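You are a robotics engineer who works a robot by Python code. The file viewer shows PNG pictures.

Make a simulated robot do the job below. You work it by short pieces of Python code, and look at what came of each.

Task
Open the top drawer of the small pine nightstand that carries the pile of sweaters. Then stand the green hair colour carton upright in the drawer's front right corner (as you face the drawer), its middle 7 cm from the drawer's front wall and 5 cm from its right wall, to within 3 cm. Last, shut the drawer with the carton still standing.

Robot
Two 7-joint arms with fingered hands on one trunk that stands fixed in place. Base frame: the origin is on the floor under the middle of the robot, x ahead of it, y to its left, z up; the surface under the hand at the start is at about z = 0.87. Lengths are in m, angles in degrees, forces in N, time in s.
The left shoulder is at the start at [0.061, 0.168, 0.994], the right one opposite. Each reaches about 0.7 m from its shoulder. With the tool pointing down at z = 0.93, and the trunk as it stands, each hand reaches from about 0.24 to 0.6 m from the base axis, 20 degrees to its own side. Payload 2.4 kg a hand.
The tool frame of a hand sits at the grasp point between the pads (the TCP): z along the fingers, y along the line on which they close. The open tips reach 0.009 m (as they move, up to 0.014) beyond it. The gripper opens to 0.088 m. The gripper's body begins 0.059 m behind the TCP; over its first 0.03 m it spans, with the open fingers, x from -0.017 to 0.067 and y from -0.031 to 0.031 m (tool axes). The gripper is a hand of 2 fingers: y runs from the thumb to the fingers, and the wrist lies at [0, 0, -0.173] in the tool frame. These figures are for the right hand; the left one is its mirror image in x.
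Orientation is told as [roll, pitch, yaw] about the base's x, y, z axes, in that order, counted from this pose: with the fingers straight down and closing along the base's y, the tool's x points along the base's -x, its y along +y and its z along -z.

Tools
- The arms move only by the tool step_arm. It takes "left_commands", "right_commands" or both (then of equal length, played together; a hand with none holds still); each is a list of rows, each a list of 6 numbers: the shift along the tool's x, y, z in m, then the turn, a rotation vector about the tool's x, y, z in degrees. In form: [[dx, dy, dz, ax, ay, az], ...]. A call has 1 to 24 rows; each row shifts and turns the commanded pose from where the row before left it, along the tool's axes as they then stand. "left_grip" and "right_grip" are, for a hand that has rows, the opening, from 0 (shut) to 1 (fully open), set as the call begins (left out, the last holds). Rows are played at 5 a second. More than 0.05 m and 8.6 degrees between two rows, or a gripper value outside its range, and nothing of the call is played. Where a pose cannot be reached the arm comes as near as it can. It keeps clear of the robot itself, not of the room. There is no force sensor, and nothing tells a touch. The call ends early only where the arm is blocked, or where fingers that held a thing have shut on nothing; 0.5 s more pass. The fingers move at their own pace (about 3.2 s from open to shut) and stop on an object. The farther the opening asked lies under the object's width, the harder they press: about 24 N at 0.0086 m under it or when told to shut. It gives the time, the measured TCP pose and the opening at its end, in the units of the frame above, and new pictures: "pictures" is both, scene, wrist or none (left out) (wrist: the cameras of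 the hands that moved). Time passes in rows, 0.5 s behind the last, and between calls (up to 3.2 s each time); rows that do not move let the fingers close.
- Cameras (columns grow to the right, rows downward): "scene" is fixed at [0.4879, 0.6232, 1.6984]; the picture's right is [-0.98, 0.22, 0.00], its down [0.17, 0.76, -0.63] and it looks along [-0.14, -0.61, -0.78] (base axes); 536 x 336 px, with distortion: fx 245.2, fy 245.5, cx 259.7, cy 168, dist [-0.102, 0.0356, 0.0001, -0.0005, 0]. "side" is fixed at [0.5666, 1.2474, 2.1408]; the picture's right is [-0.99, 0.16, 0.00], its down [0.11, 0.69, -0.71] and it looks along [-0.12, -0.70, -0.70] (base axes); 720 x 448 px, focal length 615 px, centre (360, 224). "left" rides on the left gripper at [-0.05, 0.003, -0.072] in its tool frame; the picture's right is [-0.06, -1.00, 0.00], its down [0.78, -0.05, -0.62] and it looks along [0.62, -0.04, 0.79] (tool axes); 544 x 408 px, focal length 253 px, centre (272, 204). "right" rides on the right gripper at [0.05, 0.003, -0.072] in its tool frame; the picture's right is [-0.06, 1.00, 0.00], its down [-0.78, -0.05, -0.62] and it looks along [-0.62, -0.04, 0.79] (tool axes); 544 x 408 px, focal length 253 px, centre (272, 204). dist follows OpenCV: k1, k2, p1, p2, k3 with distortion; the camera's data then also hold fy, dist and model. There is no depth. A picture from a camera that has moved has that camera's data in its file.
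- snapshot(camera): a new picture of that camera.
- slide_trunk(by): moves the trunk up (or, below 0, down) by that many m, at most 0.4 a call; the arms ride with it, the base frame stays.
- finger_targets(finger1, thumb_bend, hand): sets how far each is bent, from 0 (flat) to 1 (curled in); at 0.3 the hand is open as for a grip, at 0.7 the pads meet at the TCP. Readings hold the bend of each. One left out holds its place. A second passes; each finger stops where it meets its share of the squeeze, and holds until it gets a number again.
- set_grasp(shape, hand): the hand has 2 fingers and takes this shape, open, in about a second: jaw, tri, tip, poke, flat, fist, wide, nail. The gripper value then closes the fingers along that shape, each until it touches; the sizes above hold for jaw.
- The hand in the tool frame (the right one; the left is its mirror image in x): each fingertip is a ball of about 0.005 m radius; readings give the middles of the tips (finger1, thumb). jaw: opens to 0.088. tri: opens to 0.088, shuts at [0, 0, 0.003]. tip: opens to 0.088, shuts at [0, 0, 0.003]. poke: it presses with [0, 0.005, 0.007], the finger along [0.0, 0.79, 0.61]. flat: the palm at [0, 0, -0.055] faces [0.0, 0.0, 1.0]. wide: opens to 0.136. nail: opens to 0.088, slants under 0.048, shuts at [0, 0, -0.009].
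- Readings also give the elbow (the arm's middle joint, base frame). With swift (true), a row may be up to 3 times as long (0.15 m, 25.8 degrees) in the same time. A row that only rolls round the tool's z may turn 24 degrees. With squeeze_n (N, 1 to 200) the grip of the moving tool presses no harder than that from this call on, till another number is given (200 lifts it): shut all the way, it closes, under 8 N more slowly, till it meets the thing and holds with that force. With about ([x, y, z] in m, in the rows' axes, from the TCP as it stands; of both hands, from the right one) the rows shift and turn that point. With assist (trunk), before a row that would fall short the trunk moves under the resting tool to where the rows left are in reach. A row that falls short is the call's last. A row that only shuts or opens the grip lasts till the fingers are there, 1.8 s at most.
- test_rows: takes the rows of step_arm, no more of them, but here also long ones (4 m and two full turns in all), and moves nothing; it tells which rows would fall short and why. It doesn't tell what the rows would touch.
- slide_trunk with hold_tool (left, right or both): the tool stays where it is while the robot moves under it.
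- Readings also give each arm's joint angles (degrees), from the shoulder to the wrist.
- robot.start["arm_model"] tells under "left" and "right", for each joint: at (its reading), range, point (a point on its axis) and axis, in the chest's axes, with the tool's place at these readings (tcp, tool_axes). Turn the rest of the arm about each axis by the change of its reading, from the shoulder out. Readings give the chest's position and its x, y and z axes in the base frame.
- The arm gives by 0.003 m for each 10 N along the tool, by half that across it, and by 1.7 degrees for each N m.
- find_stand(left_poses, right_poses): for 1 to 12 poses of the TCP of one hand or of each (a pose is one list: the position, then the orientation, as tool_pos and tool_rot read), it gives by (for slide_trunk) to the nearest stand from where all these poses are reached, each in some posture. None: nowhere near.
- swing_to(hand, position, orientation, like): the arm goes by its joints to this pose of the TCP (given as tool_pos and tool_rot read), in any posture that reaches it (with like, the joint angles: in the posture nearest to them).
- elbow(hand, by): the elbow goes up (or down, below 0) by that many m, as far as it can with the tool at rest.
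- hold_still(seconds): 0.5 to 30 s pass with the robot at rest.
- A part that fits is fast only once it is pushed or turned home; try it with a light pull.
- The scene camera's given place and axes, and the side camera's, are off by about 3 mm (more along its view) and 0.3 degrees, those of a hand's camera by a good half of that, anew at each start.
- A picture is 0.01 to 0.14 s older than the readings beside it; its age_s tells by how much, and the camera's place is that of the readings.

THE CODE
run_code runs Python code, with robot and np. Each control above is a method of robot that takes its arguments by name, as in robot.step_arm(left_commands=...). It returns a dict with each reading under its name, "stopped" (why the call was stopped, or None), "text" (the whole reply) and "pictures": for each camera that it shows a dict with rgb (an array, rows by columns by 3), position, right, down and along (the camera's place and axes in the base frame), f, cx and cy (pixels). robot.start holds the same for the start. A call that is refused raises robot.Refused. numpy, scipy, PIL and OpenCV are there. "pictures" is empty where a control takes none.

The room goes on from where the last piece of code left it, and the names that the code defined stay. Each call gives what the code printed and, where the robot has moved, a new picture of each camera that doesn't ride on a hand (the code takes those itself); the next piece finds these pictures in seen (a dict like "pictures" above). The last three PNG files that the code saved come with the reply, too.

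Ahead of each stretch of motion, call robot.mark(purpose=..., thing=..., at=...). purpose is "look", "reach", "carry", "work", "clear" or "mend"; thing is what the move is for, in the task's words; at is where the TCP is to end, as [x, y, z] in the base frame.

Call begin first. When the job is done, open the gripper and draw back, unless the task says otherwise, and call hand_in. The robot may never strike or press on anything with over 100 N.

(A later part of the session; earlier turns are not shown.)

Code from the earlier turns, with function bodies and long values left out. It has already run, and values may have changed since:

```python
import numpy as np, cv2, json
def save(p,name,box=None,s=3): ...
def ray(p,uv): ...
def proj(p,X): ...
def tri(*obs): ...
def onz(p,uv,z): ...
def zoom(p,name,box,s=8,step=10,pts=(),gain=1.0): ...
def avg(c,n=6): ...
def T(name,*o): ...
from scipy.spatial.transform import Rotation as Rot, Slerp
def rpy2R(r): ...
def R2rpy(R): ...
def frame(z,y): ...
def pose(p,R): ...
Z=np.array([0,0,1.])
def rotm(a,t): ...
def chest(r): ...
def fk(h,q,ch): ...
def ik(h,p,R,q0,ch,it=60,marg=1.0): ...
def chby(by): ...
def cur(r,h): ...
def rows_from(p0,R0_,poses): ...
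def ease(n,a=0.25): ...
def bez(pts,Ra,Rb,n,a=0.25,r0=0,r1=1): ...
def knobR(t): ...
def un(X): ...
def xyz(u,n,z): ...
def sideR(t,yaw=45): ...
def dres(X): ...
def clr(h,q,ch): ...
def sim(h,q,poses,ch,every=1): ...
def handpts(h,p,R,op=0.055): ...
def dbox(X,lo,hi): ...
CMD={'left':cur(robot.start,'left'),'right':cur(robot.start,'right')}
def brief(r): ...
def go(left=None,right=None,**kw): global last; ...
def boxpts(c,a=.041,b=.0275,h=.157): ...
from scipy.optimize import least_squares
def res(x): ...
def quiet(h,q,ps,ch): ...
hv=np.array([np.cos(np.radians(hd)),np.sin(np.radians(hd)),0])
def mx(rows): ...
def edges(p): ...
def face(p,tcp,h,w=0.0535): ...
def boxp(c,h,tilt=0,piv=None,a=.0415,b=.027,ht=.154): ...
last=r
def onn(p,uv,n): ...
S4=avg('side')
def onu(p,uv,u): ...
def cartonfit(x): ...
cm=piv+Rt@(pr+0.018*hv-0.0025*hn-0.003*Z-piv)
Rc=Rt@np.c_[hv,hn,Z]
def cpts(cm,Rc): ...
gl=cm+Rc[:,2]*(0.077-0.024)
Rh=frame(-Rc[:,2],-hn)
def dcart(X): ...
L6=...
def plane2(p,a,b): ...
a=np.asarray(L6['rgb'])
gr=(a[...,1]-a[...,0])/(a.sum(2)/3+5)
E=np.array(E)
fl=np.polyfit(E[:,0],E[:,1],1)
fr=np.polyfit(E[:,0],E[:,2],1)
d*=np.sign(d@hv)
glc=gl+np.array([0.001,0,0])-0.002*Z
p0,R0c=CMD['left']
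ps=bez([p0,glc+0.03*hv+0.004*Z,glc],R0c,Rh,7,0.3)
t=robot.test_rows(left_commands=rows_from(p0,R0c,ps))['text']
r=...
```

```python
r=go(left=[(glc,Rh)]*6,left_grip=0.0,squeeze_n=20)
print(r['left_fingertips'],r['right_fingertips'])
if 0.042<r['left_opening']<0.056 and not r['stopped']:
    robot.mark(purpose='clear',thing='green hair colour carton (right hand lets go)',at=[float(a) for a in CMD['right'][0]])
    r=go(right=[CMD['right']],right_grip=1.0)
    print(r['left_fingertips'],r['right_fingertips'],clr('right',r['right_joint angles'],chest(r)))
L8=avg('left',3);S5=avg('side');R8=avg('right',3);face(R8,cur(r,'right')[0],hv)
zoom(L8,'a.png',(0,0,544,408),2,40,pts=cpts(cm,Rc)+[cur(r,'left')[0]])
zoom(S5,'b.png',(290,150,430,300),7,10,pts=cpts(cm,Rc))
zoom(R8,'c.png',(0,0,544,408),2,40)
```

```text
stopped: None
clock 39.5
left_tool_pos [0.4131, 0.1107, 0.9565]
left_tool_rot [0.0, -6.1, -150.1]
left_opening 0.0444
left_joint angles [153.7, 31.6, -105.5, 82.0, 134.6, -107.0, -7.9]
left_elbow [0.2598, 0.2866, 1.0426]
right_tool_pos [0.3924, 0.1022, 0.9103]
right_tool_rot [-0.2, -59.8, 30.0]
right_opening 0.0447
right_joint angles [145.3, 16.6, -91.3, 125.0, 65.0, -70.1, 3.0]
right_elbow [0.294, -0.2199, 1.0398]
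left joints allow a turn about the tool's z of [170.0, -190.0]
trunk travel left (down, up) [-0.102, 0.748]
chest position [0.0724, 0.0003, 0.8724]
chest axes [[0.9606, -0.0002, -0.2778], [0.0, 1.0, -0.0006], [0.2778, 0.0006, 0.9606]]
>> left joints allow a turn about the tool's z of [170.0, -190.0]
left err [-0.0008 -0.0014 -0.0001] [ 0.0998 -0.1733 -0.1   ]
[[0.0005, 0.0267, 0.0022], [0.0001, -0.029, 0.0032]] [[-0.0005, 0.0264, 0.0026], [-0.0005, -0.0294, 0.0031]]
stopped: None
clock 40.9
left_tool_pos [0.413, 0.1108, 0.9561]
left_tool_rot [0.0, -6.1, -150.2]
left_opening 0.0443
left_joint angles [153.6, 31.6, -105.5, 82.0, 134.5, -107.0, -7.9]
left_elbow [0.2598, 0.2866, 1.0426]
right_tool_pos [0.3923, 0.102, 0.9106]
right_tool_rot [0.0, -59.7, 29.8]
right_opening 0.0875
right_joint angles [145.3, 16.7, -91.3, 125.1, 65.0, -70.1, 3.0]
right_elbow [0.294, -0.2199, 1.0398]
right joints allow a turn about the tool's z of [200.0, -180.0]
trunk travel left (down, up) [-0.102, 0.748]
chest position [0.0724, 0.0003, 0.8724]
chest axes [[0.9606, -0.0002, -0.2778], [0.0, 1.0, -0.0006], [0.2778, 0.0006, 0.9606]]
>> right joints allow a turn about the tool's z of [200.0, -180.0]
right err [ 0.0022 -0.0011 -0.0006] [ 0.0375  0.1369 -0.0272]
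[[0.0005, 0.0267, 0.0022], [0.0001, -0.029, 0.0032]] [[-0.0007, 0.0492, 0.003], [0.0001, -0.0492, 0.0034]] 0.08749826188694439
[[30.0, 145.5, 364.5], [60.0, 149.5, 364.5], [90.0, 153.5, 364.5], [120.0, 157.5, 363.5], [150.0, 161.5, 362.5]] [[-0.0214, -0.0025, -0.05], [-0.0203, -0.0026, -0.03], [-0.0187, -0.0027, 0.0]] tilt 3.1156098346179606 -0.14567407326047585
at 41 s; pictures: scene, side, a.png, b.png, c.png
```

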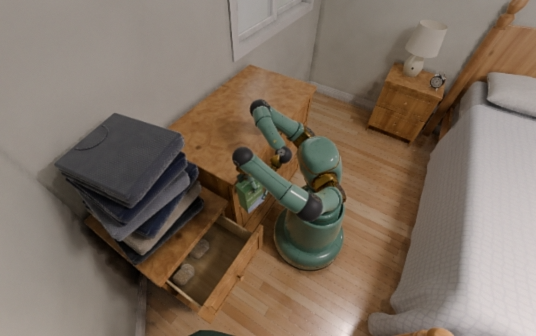

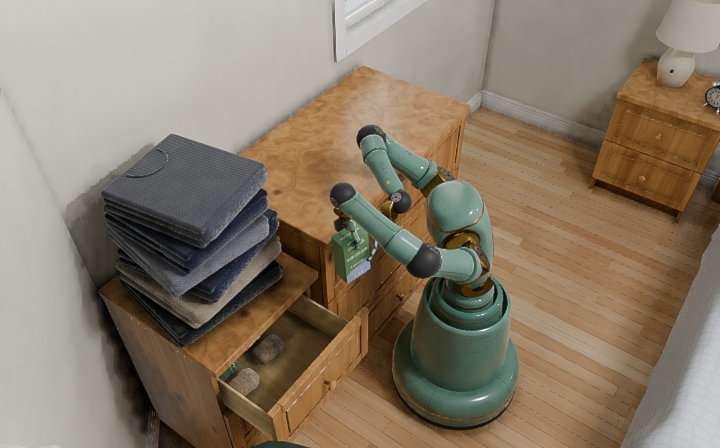

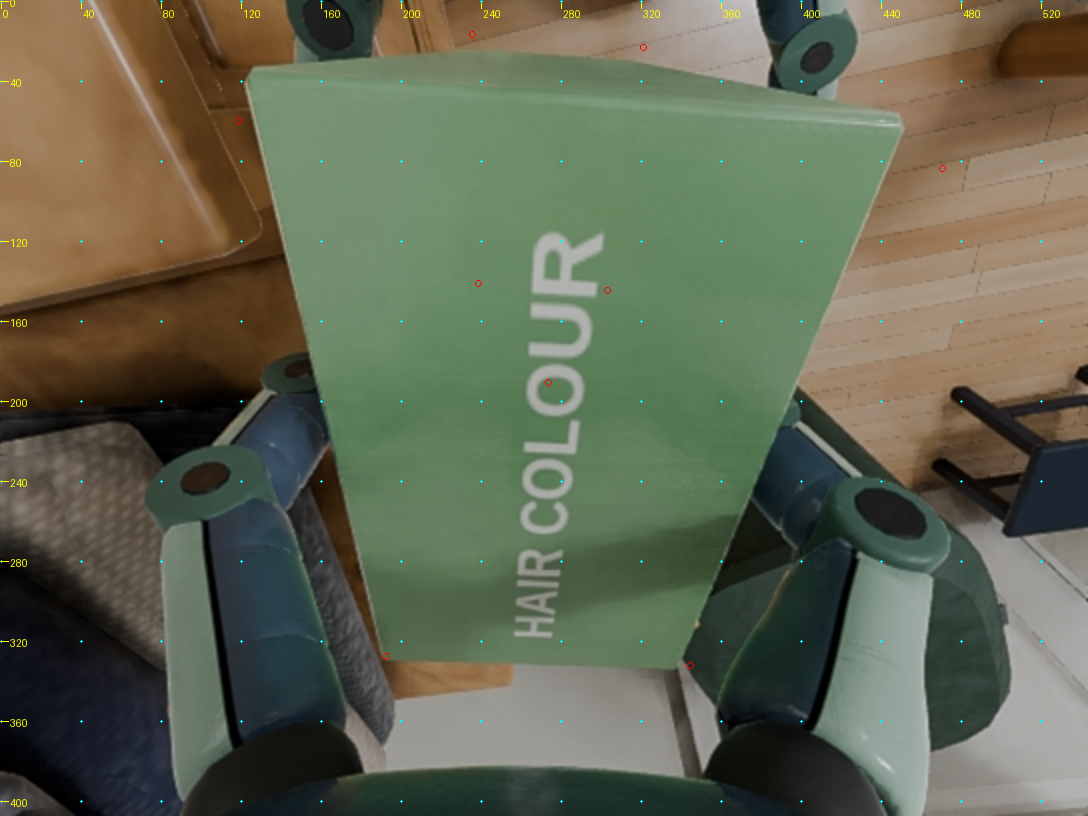

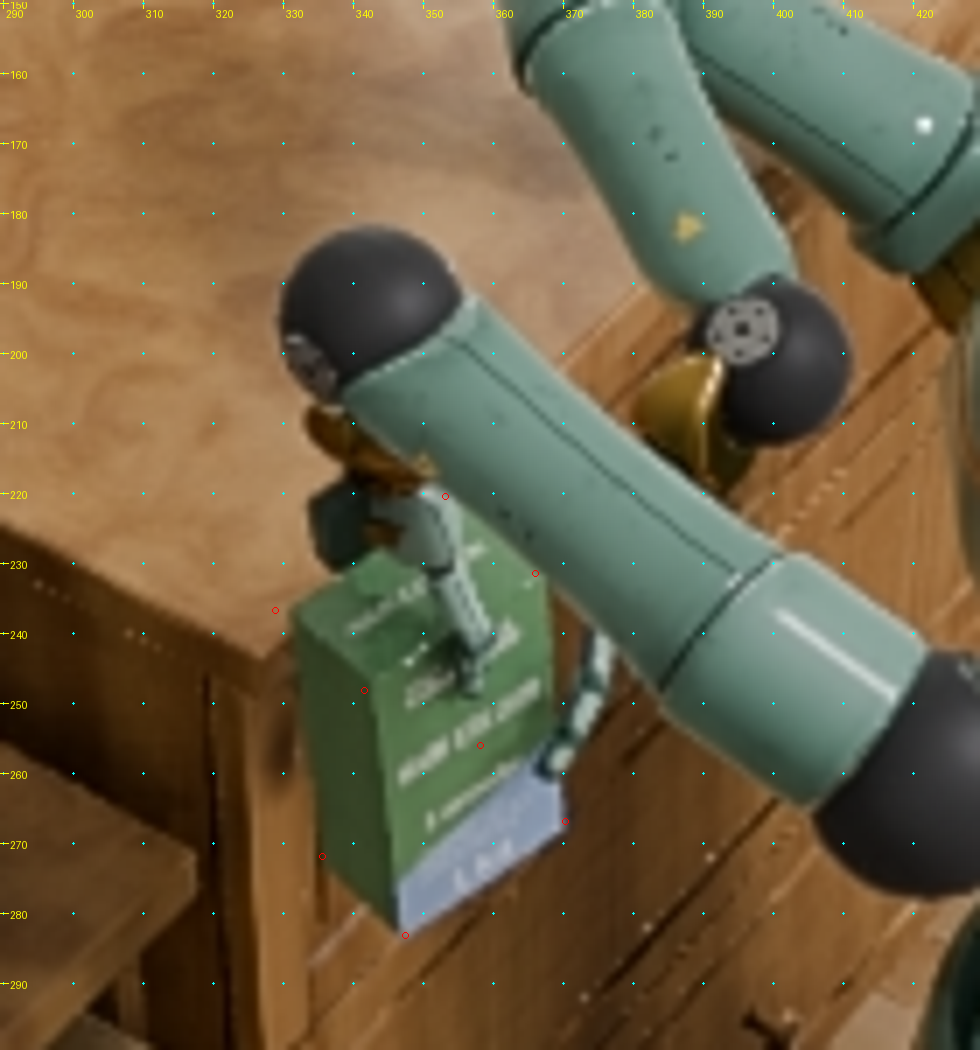

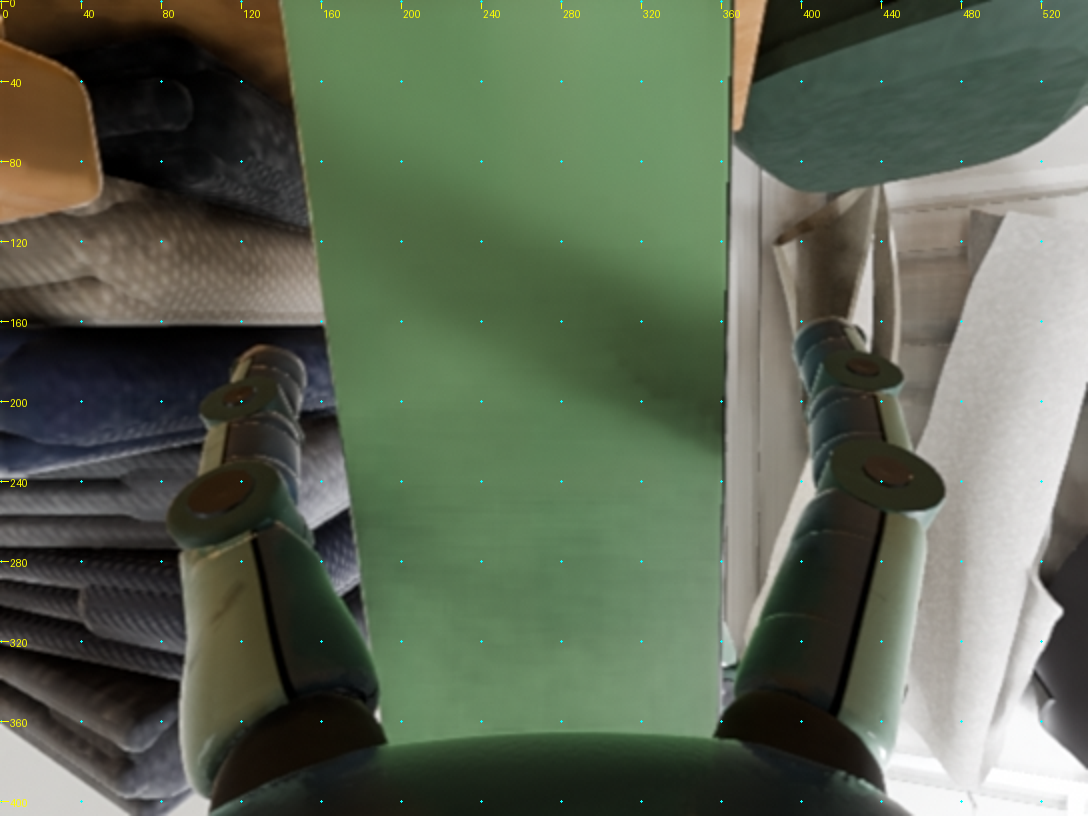

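```python
def fitc(Lp,obs,x0):
    def res(x):
        Rm=Rot.from_rotvec(x[3:]).as_matrix()@x0[1]
        return np.concatenate([proj(Lp,x[:3]+Rm@(np.array(s)*[.0412,.0268,.077]))-uv for uv,s in obs])
    f=least_squares(res,np.r_[x0[0],0,0,0]);print('res',f.fun.round(1));return f.x[:3],Rot.from_rotvec(f.x[3:]).as_matrix()@x0[1]
cm2,Rc2=fitc(L8,[((123.5,36),(-1,-1,1)),((451,59.5),(-1,1,1)),((191,329),(1,-1,1)),((339,333),(1,1,1)),((236,25),(-1,-1,-1)),((321,30.5),(-1,1,-1))],(cm,Rc))
print(cm2,Rot.from_matrix(Rc2).as_euler('xyz',degrees=True))
pl,Rl=cur(last,'left');cT=Rl.T@(cm2-pl);RT=Rl.T@Rc2;print(cT,RT)
ZF=0.530
cdes=xyz(0.094,0.086,ZF+0.077);Rcd=rotm(Z,np.radians(135))
Rp=Rcd@RT.T;gp=cdes-Rp@cT;print(R2rpy(Rp),un(gp))
hov=gp+0.022*Z
p0,R0c=CMD['left']
ps=bez([p0,p0+0.11*hv,[gp[0]+0.005,gp[1]+0.01,0.96],[gp[0],gp[1],0.90],hov],R0c,Rp,24,0.2,0.13,0.78)
sim('left',last['left_joint angles'],ps,chest(last))
rows=rows_from(p0,R0c,ps);print(mx(rows))
prr,Rrr=cur(last,'right');RH=handpts('right',prr,Rrr,0.055);RH=np.vstack([RH,handpts('right',prr,Rrr,0.044)])
OB={'front':([0.01,0.164,0.5],[0.42,0.185,0.73]),'fwall':([0.03,0.154,0.5],[0.4,0.165,0.656]),'rwall':([0.03,-0.2,0.5],[0.042,0.165,0.656]),'top':([0,-0.45,0.72],[0.425,-0.004,0.758]),'dresser':([-1,-0.45,0],[-0.027,0.016,0.87])}
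for p,R in ps:
    c,Rm=p+R@cT,R@RT
    dr=min(np.linalg.norm(np.maximum(np.abs(Rm.T@(X-c))-[.0415,.027,.077],0)) for X in RH)
    pts=list(handpts('left',p,R))+cpts(c,Rm)
    print(un(p).round(3),'rh',round(dr,3),{k:round(float(min(dbox(X,*b) for X in pts)),3) for k,b in OB.items()})
print(robot.test_rows(left_commands=rows)['text'])
```

```text
res [-3.2  1.2  3.3  1.8 -2.6 -5.9  3.5 -3.9  1.1  2.9 -2.5  3.4]
[0.4093 0.1092 0.9039] [ 0.4795  3.2116 29.9917]
[ 0.0015 -0.0005  0.0523] [[ 0.9987 -0.0037 -0.0504]
 [-0.0033 -1.      0.0082]
 [-0.0504 -0.008  -0.9987]]
[  0.4693  -2.8867 -45.215 ] [0.094  0.0871 0.6593]
[0.417 0.114 0.957] [ 153.   31. -106.   80.  134. -108.  -10.] 0.0 elb [0.262 0.285 1.041] clr 0.278
[0.423 0.118 0.957] [ 152.   31. -106.   78.  133. -108.  -11.] 0.0 elb [0.264 0.283 1.04 ] clr 0.279
[0.433 0.123 0.957] [ 151.   30. -106.   75.  132. -109.  -13.] 0.0 elb [0.268 0.28  1.038] clr 0.28
[0.446 0.131 0.957] [ 150.   29. -107.   70.  131. -110.  -17.] 0.0 elb [0.273 0.276 1.036] clr 0.281
[0.461 0.14  0.956] [ 149.   28. -108.   65.  129. -111.  -18.] 0.0 elb [0.278 0.27  1.033] clr 0.283
[0.477 0.149 0.954] [ 148.   26. -110.   60.  128. -111.  -14.] 0.0 elb [0.283 0.265 1.031] clr 0.284
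[0.491 0.158 0.948] [ 147.   25. -112.   56.  128. -110.  -10.] 0.0 elb [0.288 0.261 1.027] clr 0.282
[0.5   0.164 0.934] [ 146.   26. -114.   57.  127. -107.   -3.] 0.0 elb [0.29  0.265 1.022] clr 0.275
[0.503 0.165 0.916] [ 145.   28. -115.   61.  127. -103.    5.] 0.0 elb [0.289 0.273 1.018] clr 0.266
[0.504 0.166 0.898] [ 145.   30. -117.   65.  127.  -99.   14.] 0.0 elb [0.287 0.281 1.014] clr 0.254
[0.505 0.166 0.88 ] [ 145.   31. -119.   69.  127.  -95.   23.] 0.0 elb [0.286 0.288 1.011] clr 0.241
[0.505 0.166 0.862] [ 145.   32. -121.   73.  126.  -91.   33.] 0.0 elb [0.285 0.293 1.008] clr 0.227
[0.505 0.165 0.844] [ 144.   33. -123.   77.  126.  -87.   41.] 0.0 elb [0.284 0.297 1.005] clr 0.213
[0.505 0.165 0.826] [ 144.   34. -125.   80.  125.  -83.   50.] 0.0 elb [0.284 0.3   1.002] clr 0.2
[0.505 0.164 0.808] [ 144.   34. -127.   82.  124.  -80.   59.] 0.0 elb [0.285 0.301 0.999] clr 0.187
[0.504 0.164 0.79 ] [ 143.   34. -129.   85.  123.  -76.   68.] 0.0 elb [0.287 0.302 0.996] clr 0.175
[0.504 0.164 0.772] [ 142.   34. -131.   87.  122.  -73.   77.] 0.0 elb [0.289 0.301 0.994] clr 0.164
[0.504 0.164 0.754] [ 141.   33. -133.   88.  121.  -69.   83.] 0.0 elb [0.292 0.3   0.99 ] clr 0.155
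[0.504 0.163 0.736] [ 140.   33. -134.   89.  120.  -67.   84.] 0.0 elb [0.296 0.3   0.983] clr 0.149
[0.504 0.163 0.718] [ 138.   33. -135.   89.  119.  -64.   84.] 0.0 elb [0.3   0.3   0.976] clr 0.146
[0.504 0.163 0.704] [ 136.   33. -135.   89.  118.  -62.   85.] 0.0 elb [0.303 0.299 0.969] clr 0.144
[0.504 0.163 0.692] [ 135.   33. -136.   89.  117.  -61.   85.] 0.0 elb [0.306 0.298 0.964] clr 0.144
[0.504 0.163 0.685] [ 134.   33. -136.   89.  116.  -60.   86.] 0.0 elb [0.308 0.298 0.961] clr 0.144
[0.504 0.163 0.681] [ 133.   33. -136.   89.  116.  -59.   86.] 0.0 elb [0.309 0.298 0.959] clr 0.144
(np.float64(0.01797075307565396), np.float64(8.012920015938363))
[-0.002  0.114  0.957] rh 0.015 {'front': 0.1, 'fwall': 0.171, 'rwall': 0.169, 'top': 0.108, 'dresser': 0.081}
[0.005 0.112 0.957] rh 0.015 {'front': 0.101, 'fwall': 0.171, 'rwall': 0.169, 'top': 0.106, 'dresser': 0.084}
[0.016 0.109 0.957] rh 0.015 {'front': 0.102, 'fwall': 0.171, 'rwall': 0.169, 'top': 0.104, 'dresser': 0.081}
[0.03  0.105 0.957] rh 0.016 {'front': 0.103, 'fwall': 0.172, 'rwall': 0.169, 'top': 0.101, 'dresser': 0.077}
[0.048 0.101 0.956] rh 0.026 {'front': 0.103, 'fwall': 0.172, 'rwall': 0.172, 'top': 0.099, 'dresser': 0.073}
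[0.065 0.097 0.954] rh 0.043 {'front': 0.102, 'fwall': 0.17, 'rwall': 0.172, 'top': 0.098, 'dresser': 0.071}
[0.081 0.093 0.948] rh 0.059 {'front': 0.096, 'fwall': 0.164, 'rwall': 0.164, 'top': 0.092, 'dresser': 0.078}
[0.091 0.091 0.934] rh 0.071 {'front': 0.082, 'fwall': 0.15, 'rwall': 0.15, 'top': 0.076, 'dresser': 0.086}
[0.095 0.089 0.916] rh 0.075 {'front': 0.066, 'fwall': 0.132, 'rwall': 0.133, 'top': 0.061, 'dresser': 0.093}
[0.096 0.089 0.898] rh 0.074 {'front': 0.05, 'fwall': 0.114, 'rwall': 0.115, 'top': 0.05, 'dresser': 0.098}
[0.097 0.088 0.88 ] rh 0.074 {'front': 0.036, 'fwall': 0.096, 'rwall': 0.097, 'top': 0.045, 'dresser': 0.097}
[0.096 0.088 0.862] rh 0.079 {'front': 0.029, 'fwall': 0.079, 'rwall': 0.078, 'top': 0.042, 'dresser': 0.093}
[0.096 0.088 0.844] rh 0.089 {'front': 0.028, 'fwall': 0.061, 'rwall': 0.06, 'top': 0.041, 'dresser': 0.083}
[0.096 0.088 0.826] rh 0.101 {'front': 0.028, 'fwall': 0.045, 'rwall': 0.042, 'top': 0.047, 'dresser': 0.076}
[0.095 0.088 0.808] rh 0.114 {'front': 0.03, 'fwall': 0.03, 'rwall': 0.026, 'top': 0.058, 'dresser': 0.075}
[0.095 0.087 0.79 ] rh 0.127 {'front': 0.032, 'fwall': 0.022, 'rwall': 0.017, 'top': 0.071, 'dresser': 0.08}
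[0.095 0.087 0.772] rh 0.136 {'front': 0.034, 'fwall': 0.024, 'rwall': 0.022, 'top': 0.061, 'dresser': 0.086}
[0.094 0.087 0.754] rh 0.148 {'front': 0.036, 'fwall': 0.026, 'rwall': 0.025, 'top': 0.053, 'dresser': 0.089}
[0.094 0.087 0.736] rh 0.162 {'front': 0.036, 'fwall': 0.026, 'rwall': 0.025, 'top': 0.049, 'dresser': 0.089}
[0.094 0.087 0.718] rh 0.177 {'front': 0.036, 'fwall': 0.026, 'rwall': 0.025, 'top': 0.036, 'dresser': 0.089}
[0.094 0.087 0.704] rh 0.19 {'front': 0.036, 'fwall': 0.026, 'rwall': 0.025, 'top': 0.029, 'dresser': 0.089}
[0.094 0.087 0.692] rh 0.2 {'front': 0.036, 'fwall': 0.026, 'rwall': 0.025, 'top': 0.027, 'dresser': 0.088}
[0.094 0.087 0.685] rh 0.207 {'front': 0.036, 'fwall': 0.026, 'rwall': 0.019, 'top': 0.027, 'dresser': 0.088}
[0.094 0.087 0.681] rh 0.21 {'front': 0.035, 'fwall': 0.027, 'rwall': 0.015, 'top': 0.027, 'dresser': 0.088}
every row is in reach
left fingertips at the last pose, as now bent (base frame): [[0.524, 0.182, 0.678], [0.485, 0.142, 0.677]]
at 41 s; pictures: scene, side
```

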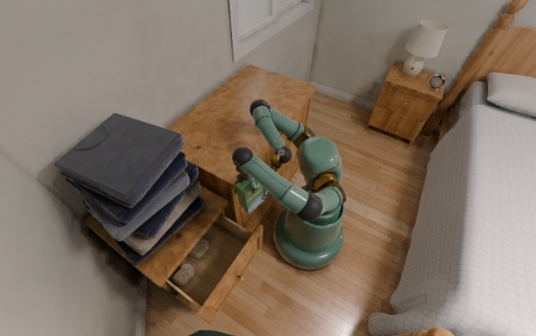

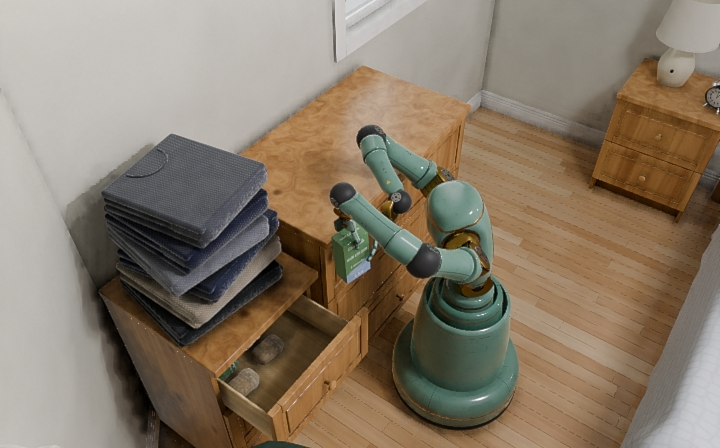

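```python
hov=np.array([gp[0],gp[1],0.825])
ps=bez([p0,p0+0.11*hv,[gp[0]+0.005,gp[1]+0.01,0.96],[gp[0],gp[1],0.93],hov],R0c,Rp,22,0.2,0.2,0.92)
rows=rows_from(p0,R0c,ps);print(mx(rows))
M=[]
for p,R in ps:
    c,Rm=p+R@cT,R@RT
    dr=min(np.linalg.norm(np.maximum(np.abs(Rm.T@(X-c))-[.0415,.027,.077],0)) for X in RH)
    pts=list(handpts('left',p,R))+cpts(c,Rm)
    M.append((dr,min(dbox(X,*b) for X in pts for b in OB.values())))
print(np.array(M).T.round(3))
t=robot.test_rows(left_commands=rows)['text'];print(t)
if 'every row' in t and np.min(M)>0.012 and mx(rows)[1]<8.6:
    robot.mark(purpose='carry',thing='green hair colour carton',at=[float(a) for a in gp])
    r=go(left=ps)
    pl,Rl=cur(r,'left');B=cpts(pl+Rl@cT,Rl@RT)
    DR=[xyz(u,n,z) for u in (0.042,0.386) for n in (0.154,0.1,0.05) for z in (0.53,0.655)]
    L9=avg('left',3);S6=avg('side');C6=avg('scene')
    zoom(L9,'a.png',(0,0,544,408),2,40,pts=B+DR,gain=1.3)
    zoom(S6,'b.png',(260,220,400,380),7,10,pts=B+DR,gain=1.3);zoom(C6,'c.png',(180,160,290,280),8,10,pts=B+DR,gain=1.3)
```

```text
(np.float64(0.012201832061543082), np.float64(7.8997270574986))
[[0.015 0.015 0.015 0.015 0.016 0.023 0.036 0.048 0.061 0.07  0.072 0.073 0.073 0.076 0.079 0.084 0.091 0.09  0.093 0.098 0.1   0.101]
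 [0.081 0.083 0.082 0.08  0.077 0.072 0.068 0.07  0.078 0.083 0.071 0.059 0.05  0.043 0.041 0.034 0.032 0.034 0.036 0.036 0.036 0.037]]
every row is in reach
left fingertips at the last pose, as now bent (base frame): [[0.523, 0.182, 0.821], [0.484, 0.142, 0.82]]
stopped: None
clock 46.3
left_tool_pos [0.5046, 0.1634, 0.8238]
left_tool_rot [0.6, -2.8, -45.0]
left_opening 0.0443
left_joint angles [143.5, 35.1, -121.8, 83.3, 120.3, -83.5, 83.7]
left_elbow [0.2844, 0.3051, 1.0015]
right_tool_pos [0.3924, 0.1022, 0.9105]
right_tool_rot [-0.3, -59.7, 30.1]
right_opening 0.0875
right_joint angles [145.3, 16.6, -91.3, 125.1, 64.9, -70.1, 3.1]
right_elbow [0.2946, -0.2169, 1.0376]
left joints allow a turn about the tool's z of [260.0, -100.0]
trunk travel left (down, up) [-0.102, 0.748]
chest position [0.0726, 0.0004, 0.8726]
chest axes [[0.9606, -0.0002, -0.2778], [0.0, 1.0, -0.0007], [0.2778, 0.0007, 0.9606]]
>> left joints allow a turn about the tool's z of [260.0, -100.0]
left err [ 0.0007  0.0003 -0.0012] [ 0.1535 -0.0313  0.2215]
at 46 s; pictures: scene, side, a.png, b.png, c.png
```

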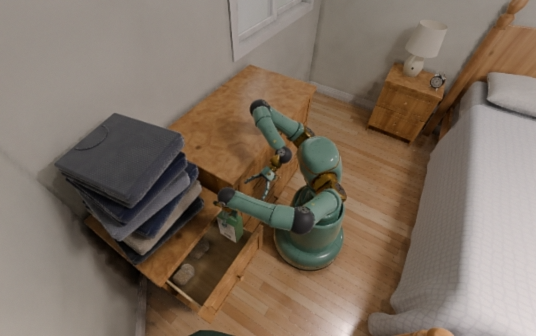

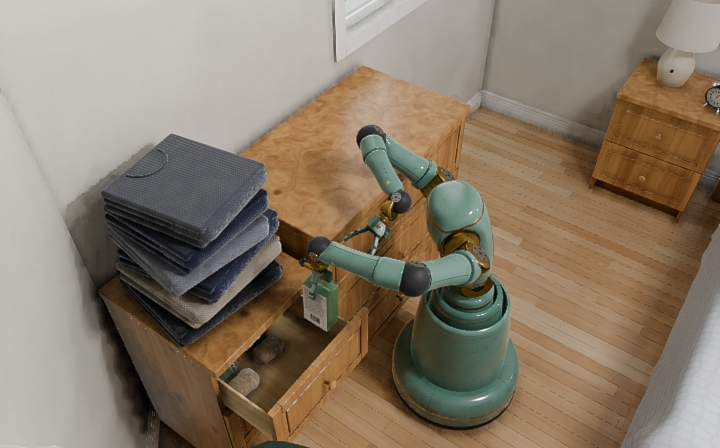

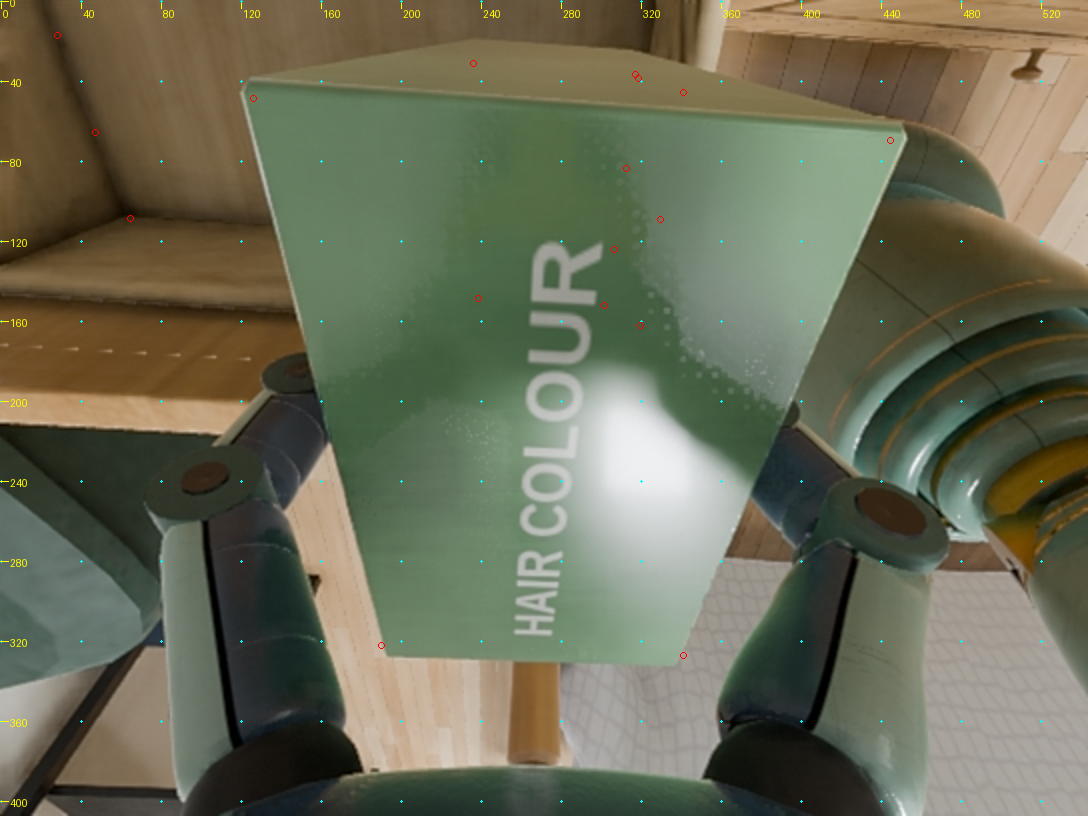

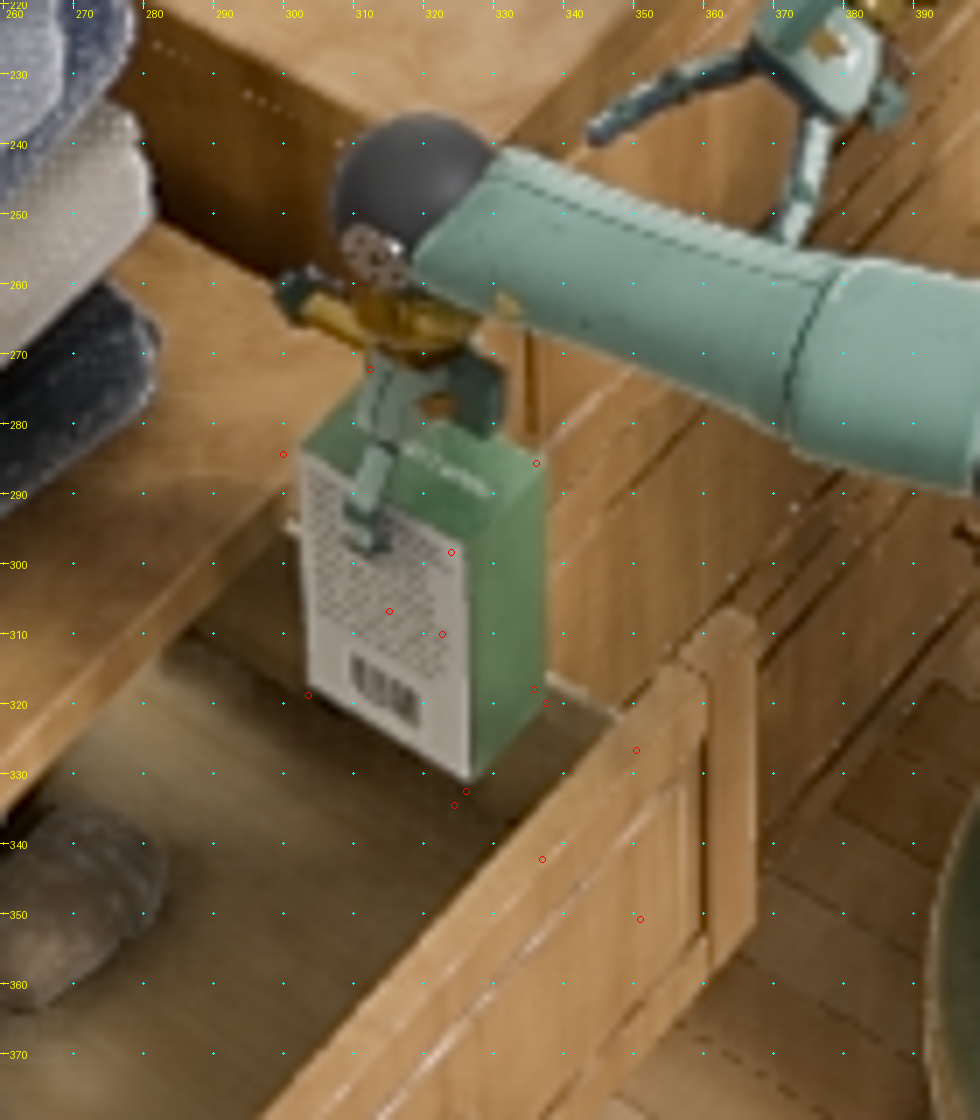

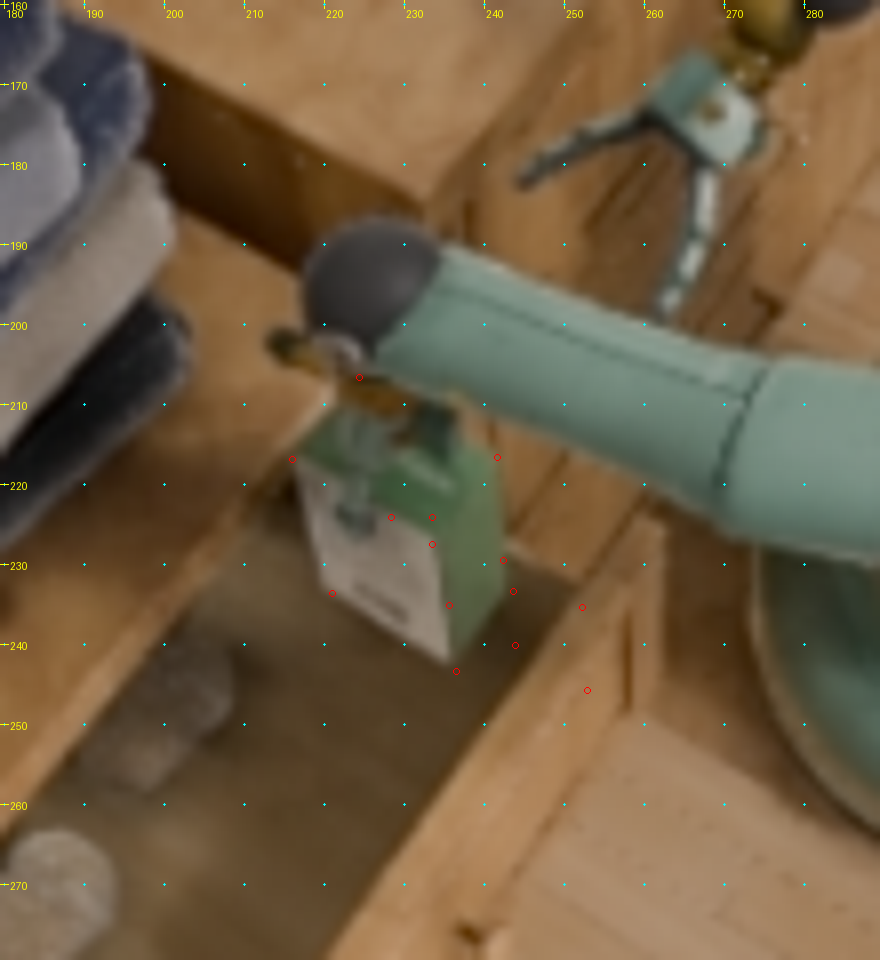

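```python
print(un(T('floor corner',(L6,(318.7,211.7)),(L9,(61.5,107.5)))))
for z in (0.525,0.53,0.535): print(z,un(onz(L9,(327,10),z)),un(onz(L9,(20,0),z)),un(onz(L9,(130,112),z)),un(onz(S4,(307,322.5),z)))
for z in (0.65,0.66): print(z,un(onz(L9,(349,15),z)),un(onz(L9,(361,15),z)))
LO=[(L9,[((121,40.5),(-1,-1,1)),((454,63),(-1,1,1)),((191,327),(1,-1,1)),((339,332),(1,1,1)),((236,19),(-1,-1,-1)),((321,25),(-1,1,-1))]),
(S6,[((302,283),(-1,-1,1)),((325.7,297),(1,-1,1)),((337.7,285),(1,1,1)),((303.5,317.3),(-1,-1,-1)),((326.5,331),(1,-1,-1)),((337.7,319.5),(1,1,-1))]),
(C6,[((216,216.5),(-1,-1,1)),((219.7,232.7),(-1,-1,-1)),((235.5,242.3),(1,-1,-1)),((242.7,233),(1,1,-1))])]
Rm0=Rl@RT
def res(x):
    Rm=Rot.from_rotvec(x[3:6]).as_matrix()@Rm0;e=[]
    for k,(p,ob) in enumerate(LO):
        for uv,s in ob:
            off=[np.zeros(2),x[9:11],x[11:13]][k]
            e.append((proj(p,x[:3]+Rm@(np.array(s)*x[6:9]/2))+off-uv)*[0.5,2,2][k])
    return np.r_[np.concatenate(e),(x[9:11]-[1,-0.5]),(x[11:13]-[-0.7,-0.3]),(x[6:9]-[.0828,.0535,.154])/0.001]
f=least_squares(res,np.r_[pl+Rl@cT,0,0,0,.083,.054,.154,0,0,0,0]);print(f.x,f.fun.round(1))
c3=f.x[:3];Rm3=Rot.from_rotvec(f.x[3:6]).as_matrix()@Rm0;dims=f.x[6:9]
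print(un(c3),Rot.from_matrix(Rm3).as_euler('xyz',degrees=True),'bottom',un(c3-Rm3[:,2]*dims[2]/2),'tcp',un(pl))
zoom(L9,'a.png',(0,60,160,180),6,10,gain=1.6);zoom(L9,'b.png',(210,0,400,70),6,10,gain=1.5)
```

```text
floor corner [0.6616 0.4091 0.5404] [array([-0.1,  0.6]), array([1.5, 0.3])]
[0.3795 0.1496 0.5404]
0.525 [0.0366 0.0217 0.525 ] [0.3913 0.0341 0.525 ] [0.2974 0.1543 0.525 ] [ 0.0351 -0.0269  0.525 ]
0.53 [0.0374 0.022  0.53  ] [0.3874 0.0341 0.53  ] [0.2947 0.1527 0.53  ] [ 0.0378 -0.0243  0.53  ]
0.535 [0.0382 0.0222 0.535 ] [0.3834 0.0342 0.535 ] [0.2921 0.1512 0.535 ] [ 0.0405 -0.0217  0.535 ]
0.65 [0.0393 0.0298 0.65  ] [0.03   0.0292 0.65  ]
0.66 [0.0417 0.0301 0.66  ] [0.0327 0.0296 0.66  ]
[ 0.5077  0.1606  0.7738 -0.018  -0.0222 -0.0023  0.0837  0.0521  0.1543  1.7205 -0.2373 -0.1066  0.0334] [-0.7  0.1  0.8  0.5  0.4 -0.9  0.3 -1.   0.3  0.8 -1.8  0.7 -1.  -0.2  0.1  0.9 -0.3  0.6  0.7 -1.   0.3  0.2 -0.  -0.7 -0.5 -0.6  0.4 -0.3  0.2
  0.7 -0.4  0.1  0.7  0.3  0.6  0.3  0.9 -1.4  0.3]
[0.095  0.0827 0.7738] [ -0.2981   1.544  135.0896] bottom [0.0954 0.0806 0.6967] tcp [0.0948 0.0868 0.8238]
at 46 s; pictures: a.png, b.png
```

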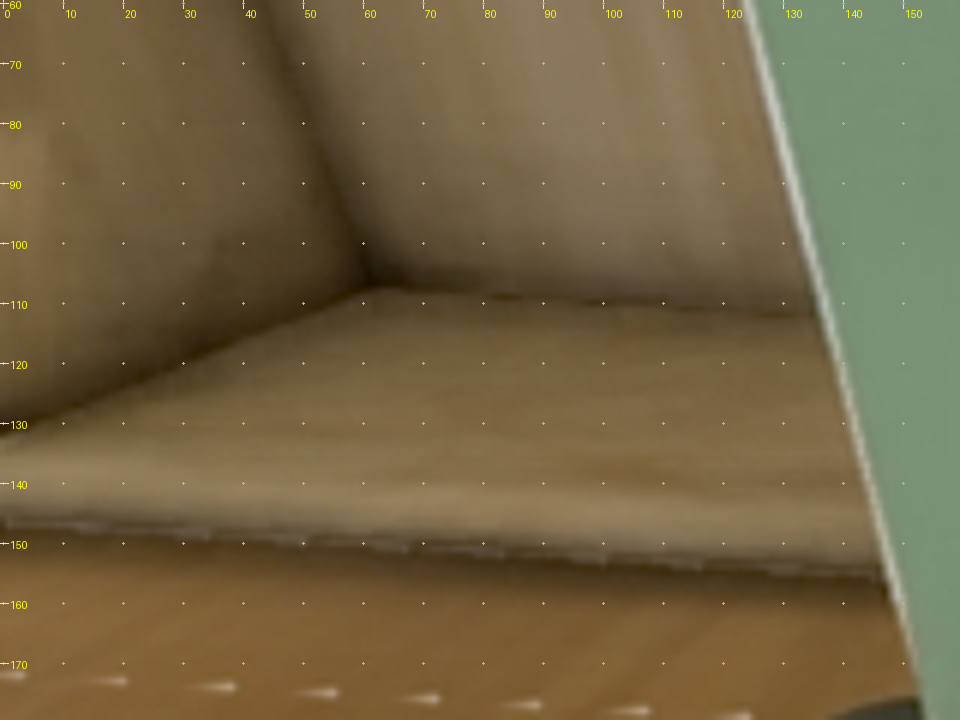

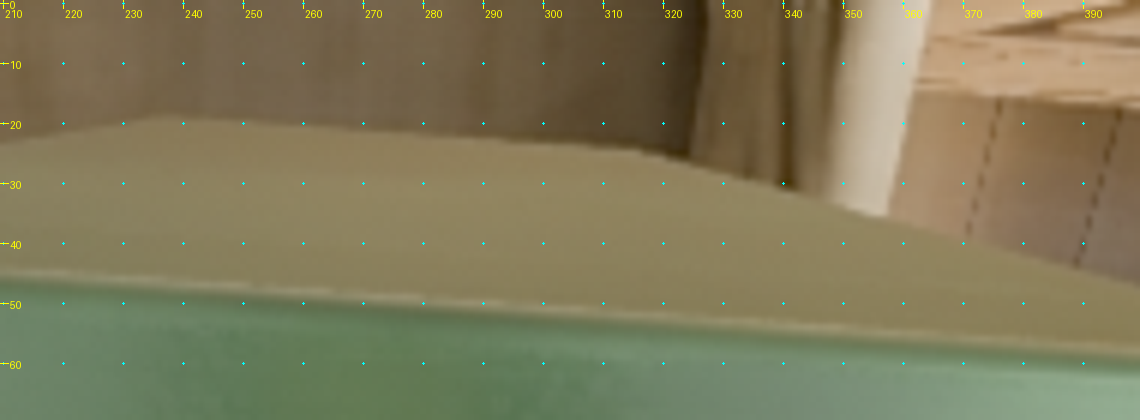

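```python
cT=Rl.T@(c3-pl);RT=Rl.T@Rm3
cdes=xyz(0.092,0.085,0.5315+0.077)
Rp=Rcd@RT.T;gp=cdes-Rp@cT;print(R2rpy(Rp),un(gp))
p0,R0c=CMD['left']
s=np.array([.02,.07,.15,.26,.38,.50,.62,.73,.82,.89,.935,.965,.985,1.0])
rv=Rot.from_matrix(R0c.T@Rp).as_rotvec()
ps=[(np.r_[(p0+(gp-p0)*min(1,2*e))[:2],p0[2]+(gp[2]-p0[2])*e],R0c@Rot.from_rotvec(rv*min(1,2*e)).as_matrix()) for e in s]
t=robot.test_rows(left_commands=rows_from(p0,R0c,ps))['text'];print(t)
if 'every row' in t:
    robot.mark(purpose='carry',thing='green hair colour carton',at=[float(a) for a in gp])
    r=go(left=ps);print(r['left_fingertips'])
    pl,Rl=cur(r,'left');B=[pl+Rl@cT+Rl@RT@(np.array([i,j,k])*dims/2) for i in(-1,1) for j in(-1,1) for k in(-1,1)]
    DR=[xyz(u,n,z) for u in (0.040,0.2,0.25,0.387) for n in (0.153,0.1,0.05) for z in (0.53,)]
    L10=avg('left',3);S7=avg('side');C7=avg('scene')
    zoom(L10,'a.png',(0,0,544,408),2,40,pts=B+DR,gain=1.4)
    zoom(S7,'b.png',(260,250,400,400),7,10,pts=B,gain=1.5);zoom(C7,'c.png',(180,180,290,290),8,10,pts=B,gain=1.5)
```

```text
[  0.2994  -1.2564 -45.0829] [0.092  0.0878 0.6586]
every row is in reach
left fingertips at the last pose, as now bent (base frame): [[0.522, 0.181, 0.654], [0.483, 0.141, 0.654]]
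stopped: None
clock 49.6
left_tool_pos [0.5034, 0.1609, 0.6573]
left_tool_rot [0.1, -1.4, -45.0]
left_opening 0.0443
left_joint angles [122.1, 37.1, -122.2, 89.0, 103.8, -67.0, 90.7]
left_elbow [0.3138, 0.313, 0.9187]
right_tool_pos [0.3923, 0.1023, 0.9105]
right_tool_rot [-0.3, -59.7, 30.1]
right_opening 0.0875
right_joint angles [145.3, 16.6, -91.3, 125.1, 65.0, -70.1, 3.0]
right_elbow [0.2946, -0.2169, 1.0376]
left joints allow a turn about the tool's z of [260.0, -90.0]
trunk travel left (down, up) [-0.102, 0.748]
chest position [0.0727, 0.0005, 0.8724]
chest axes [[0.9606, -0.0002, -0.2781], [0.0, 1.0, -0.0008], [0.2781, 0.0008, 0.9606]]
>> left joints allow a turn about the tool's z of [260.0, -90.0]
left err [ 0.0014 -0.0012 -0.0013] [-0.2425  0.0396  0.0783]
[[0.0005, 0.0267, 0.0022], [0.0001, -0.029, 0.0032]]
at 50 s; pictures: scene, side, a.png, b.png, c.png
```

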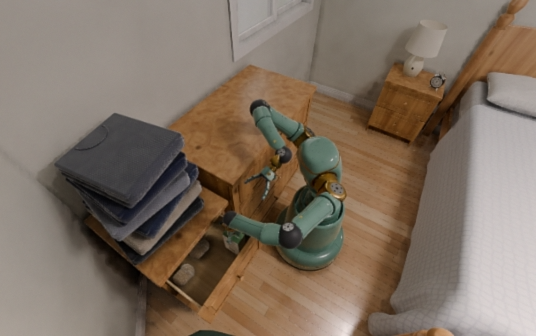

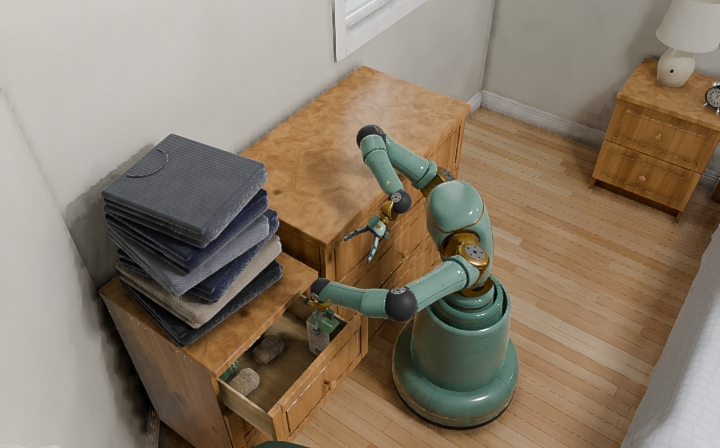

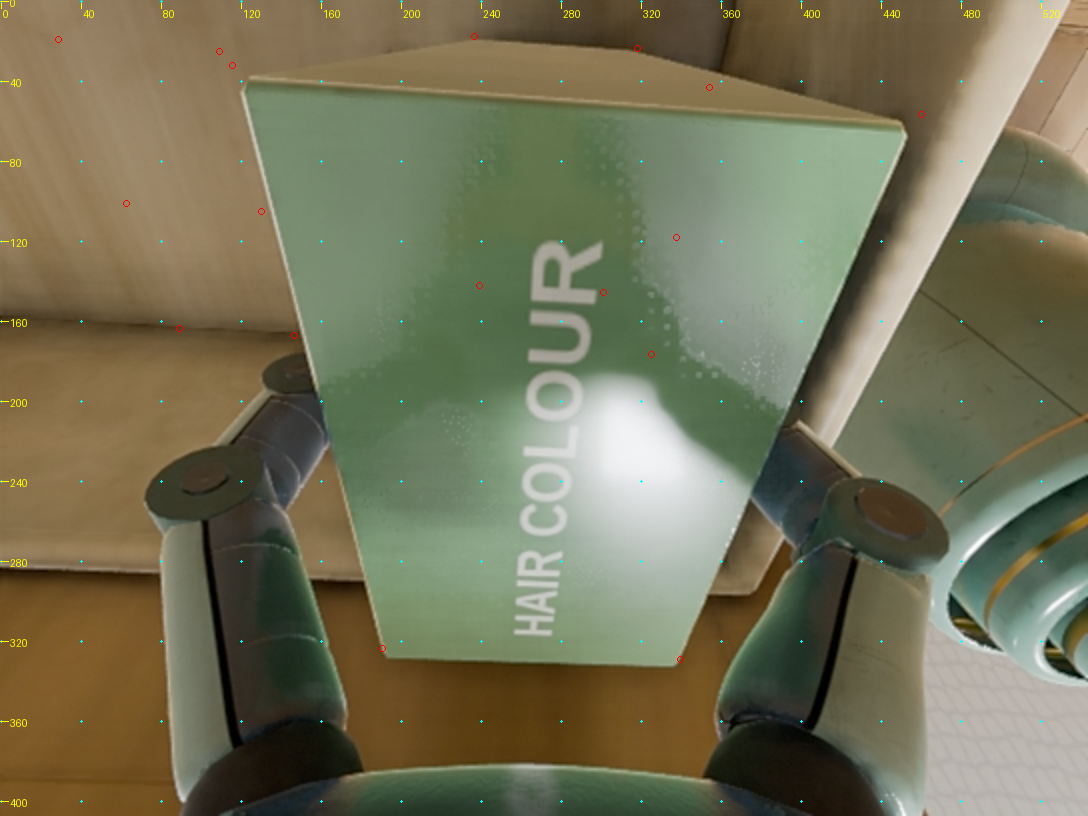

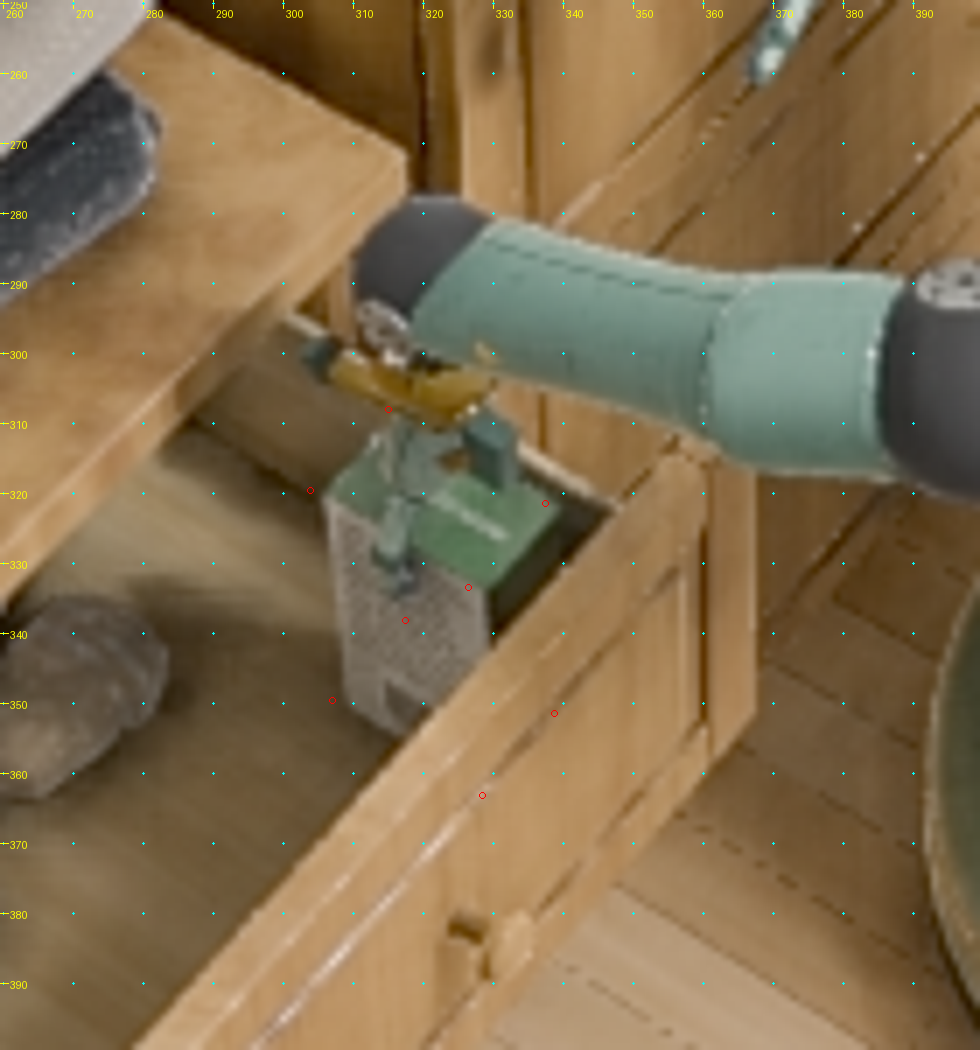

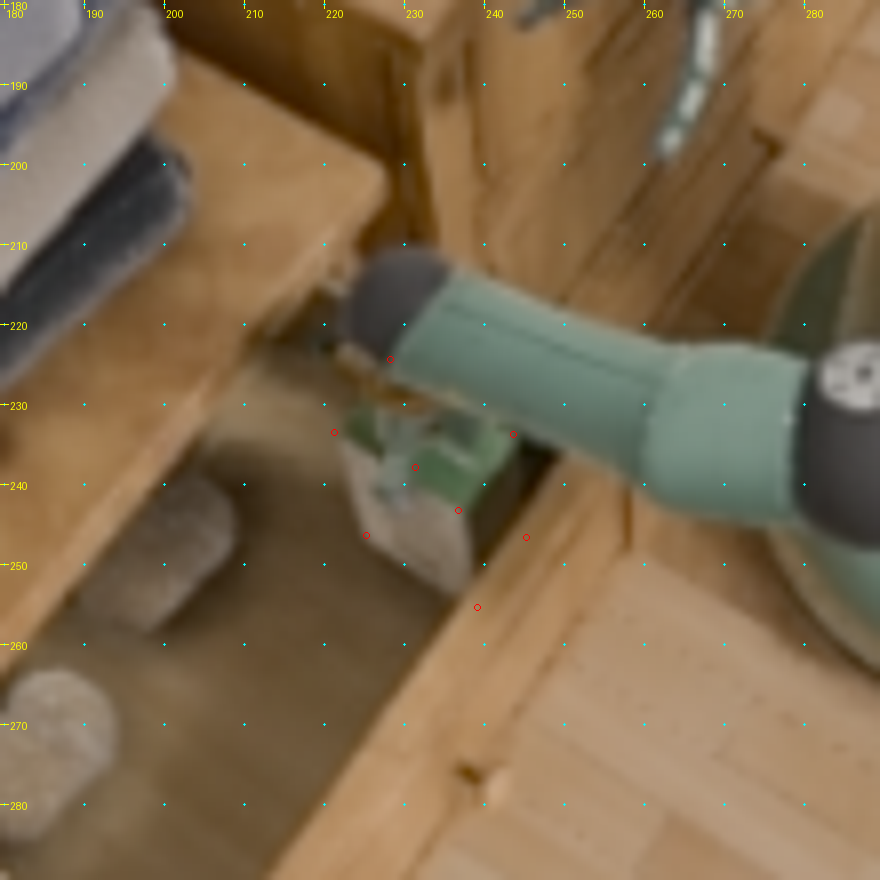

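```python
for z in (0.525,0.53,0.535): print(z,un(onz(L9,(130,112),z)),un(onz(L10,(10,159),z)),un(onz(L10,(140,165),z)),un(onz(L10,(364,15),z)),un(onz(L9,(327,10),z)))
gp2=gp-0.003*Z
r=go(left=[(gp-0.0015*Z,Rp),(gp2,Rp)]);print(r['left_fingertips'])
L11=avg('left',3)
def shift(A,B_,box):
    f=lambda p:np.asarray(p['rgb']).mean(2)[box[1]:box[3],box[0]:box[2]].astype(np.float32)
    W=np.eye(2,3,dtype=np.float32);cv2.findTransformECC(f(A),f(B_),W,cv2.MOTION_TRANSLATION,(3,100,1e-6));return W[:,2]
print('carton',shift(L9,L10,(250,100,320,170)),shift(L10,L11,(250,100,320,170)),'wall',shift(L10,L11,(0,260,70,300)))
zoom(L11,'a.png',(0,0,544,408),2,40,gain=1.4)
```

```text
0.525 [0.2974 0.1543 0.525 ] [0.3224 0.1553 0.525 ] [0.2082 0.1542 0.525 ] [0.0363 0.0347 0.525 ] [0.0366 0.0217 0.525 ]
0.53 [0.2947 0.1527 0.53  ] [0.3169 0.1524 0.53  ] [0.2054 0.1513 0.53  ] [0.0377 0.0347 0.53  ] [0.0374 0.022  0.53  ]
0.535 [0.2921 0.1512 0.535 ] [0.3113 0.1495 0.535 ] [0.2027 0.1485 0.535 ] [0.0392 0.0348 0.535 ] [0.0382 0.0222 0.535 ]
stopped: None
clock 50.2
left_tool_pos [0.5028, 0.1622, 0.6547]
left_tool_rot [0.1, -1.4, -45.0]
left_opening 0.0443
left_joint angles [121.7, 37.0, -122.3, 89.0, 103.5, -66.7, 90.8]
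left_elbow [0.3112, 0.3136, 0.9175]
right_tool_pos [0.3923, 0.1022, 0.9105]
right_tool_rot [-0.3, -59.7, 30.1]
right_opening 0.0875
right_joint angles [145.3, 16.6, -91.3, 125.1, 65.0, -70.1, 3.0]
right_elbow [0.2946, -0.2169, 1.0376]
left joints allow a turn about the tool's z of [260.0, -90.0]
trunk travel left (down, up) [-0.102, 0.748]
chest position [0.0728, 0.0005, 0.8724]
chest axes [[0.9605, -0.0002, -0.2781], [0.0, 1.0, -0.0008], [0.2781, 0.0007, 0.9605]]
>> left joints allow a turn about the tool's z of [260.0, -90.0]
left err [ 0.0008  0.0001 -0.0009] [-0.2425  0.0396  0.0783]
[[0.0005, 0.0267, 0.0022], [0.0001, -0.029, 0.0032]]
carton [ 0.0125 -0.3764] [-0.0467  0.5483] wall [17.4784  5.7875]
at 50 s; pictures: scene, side, a.png
```

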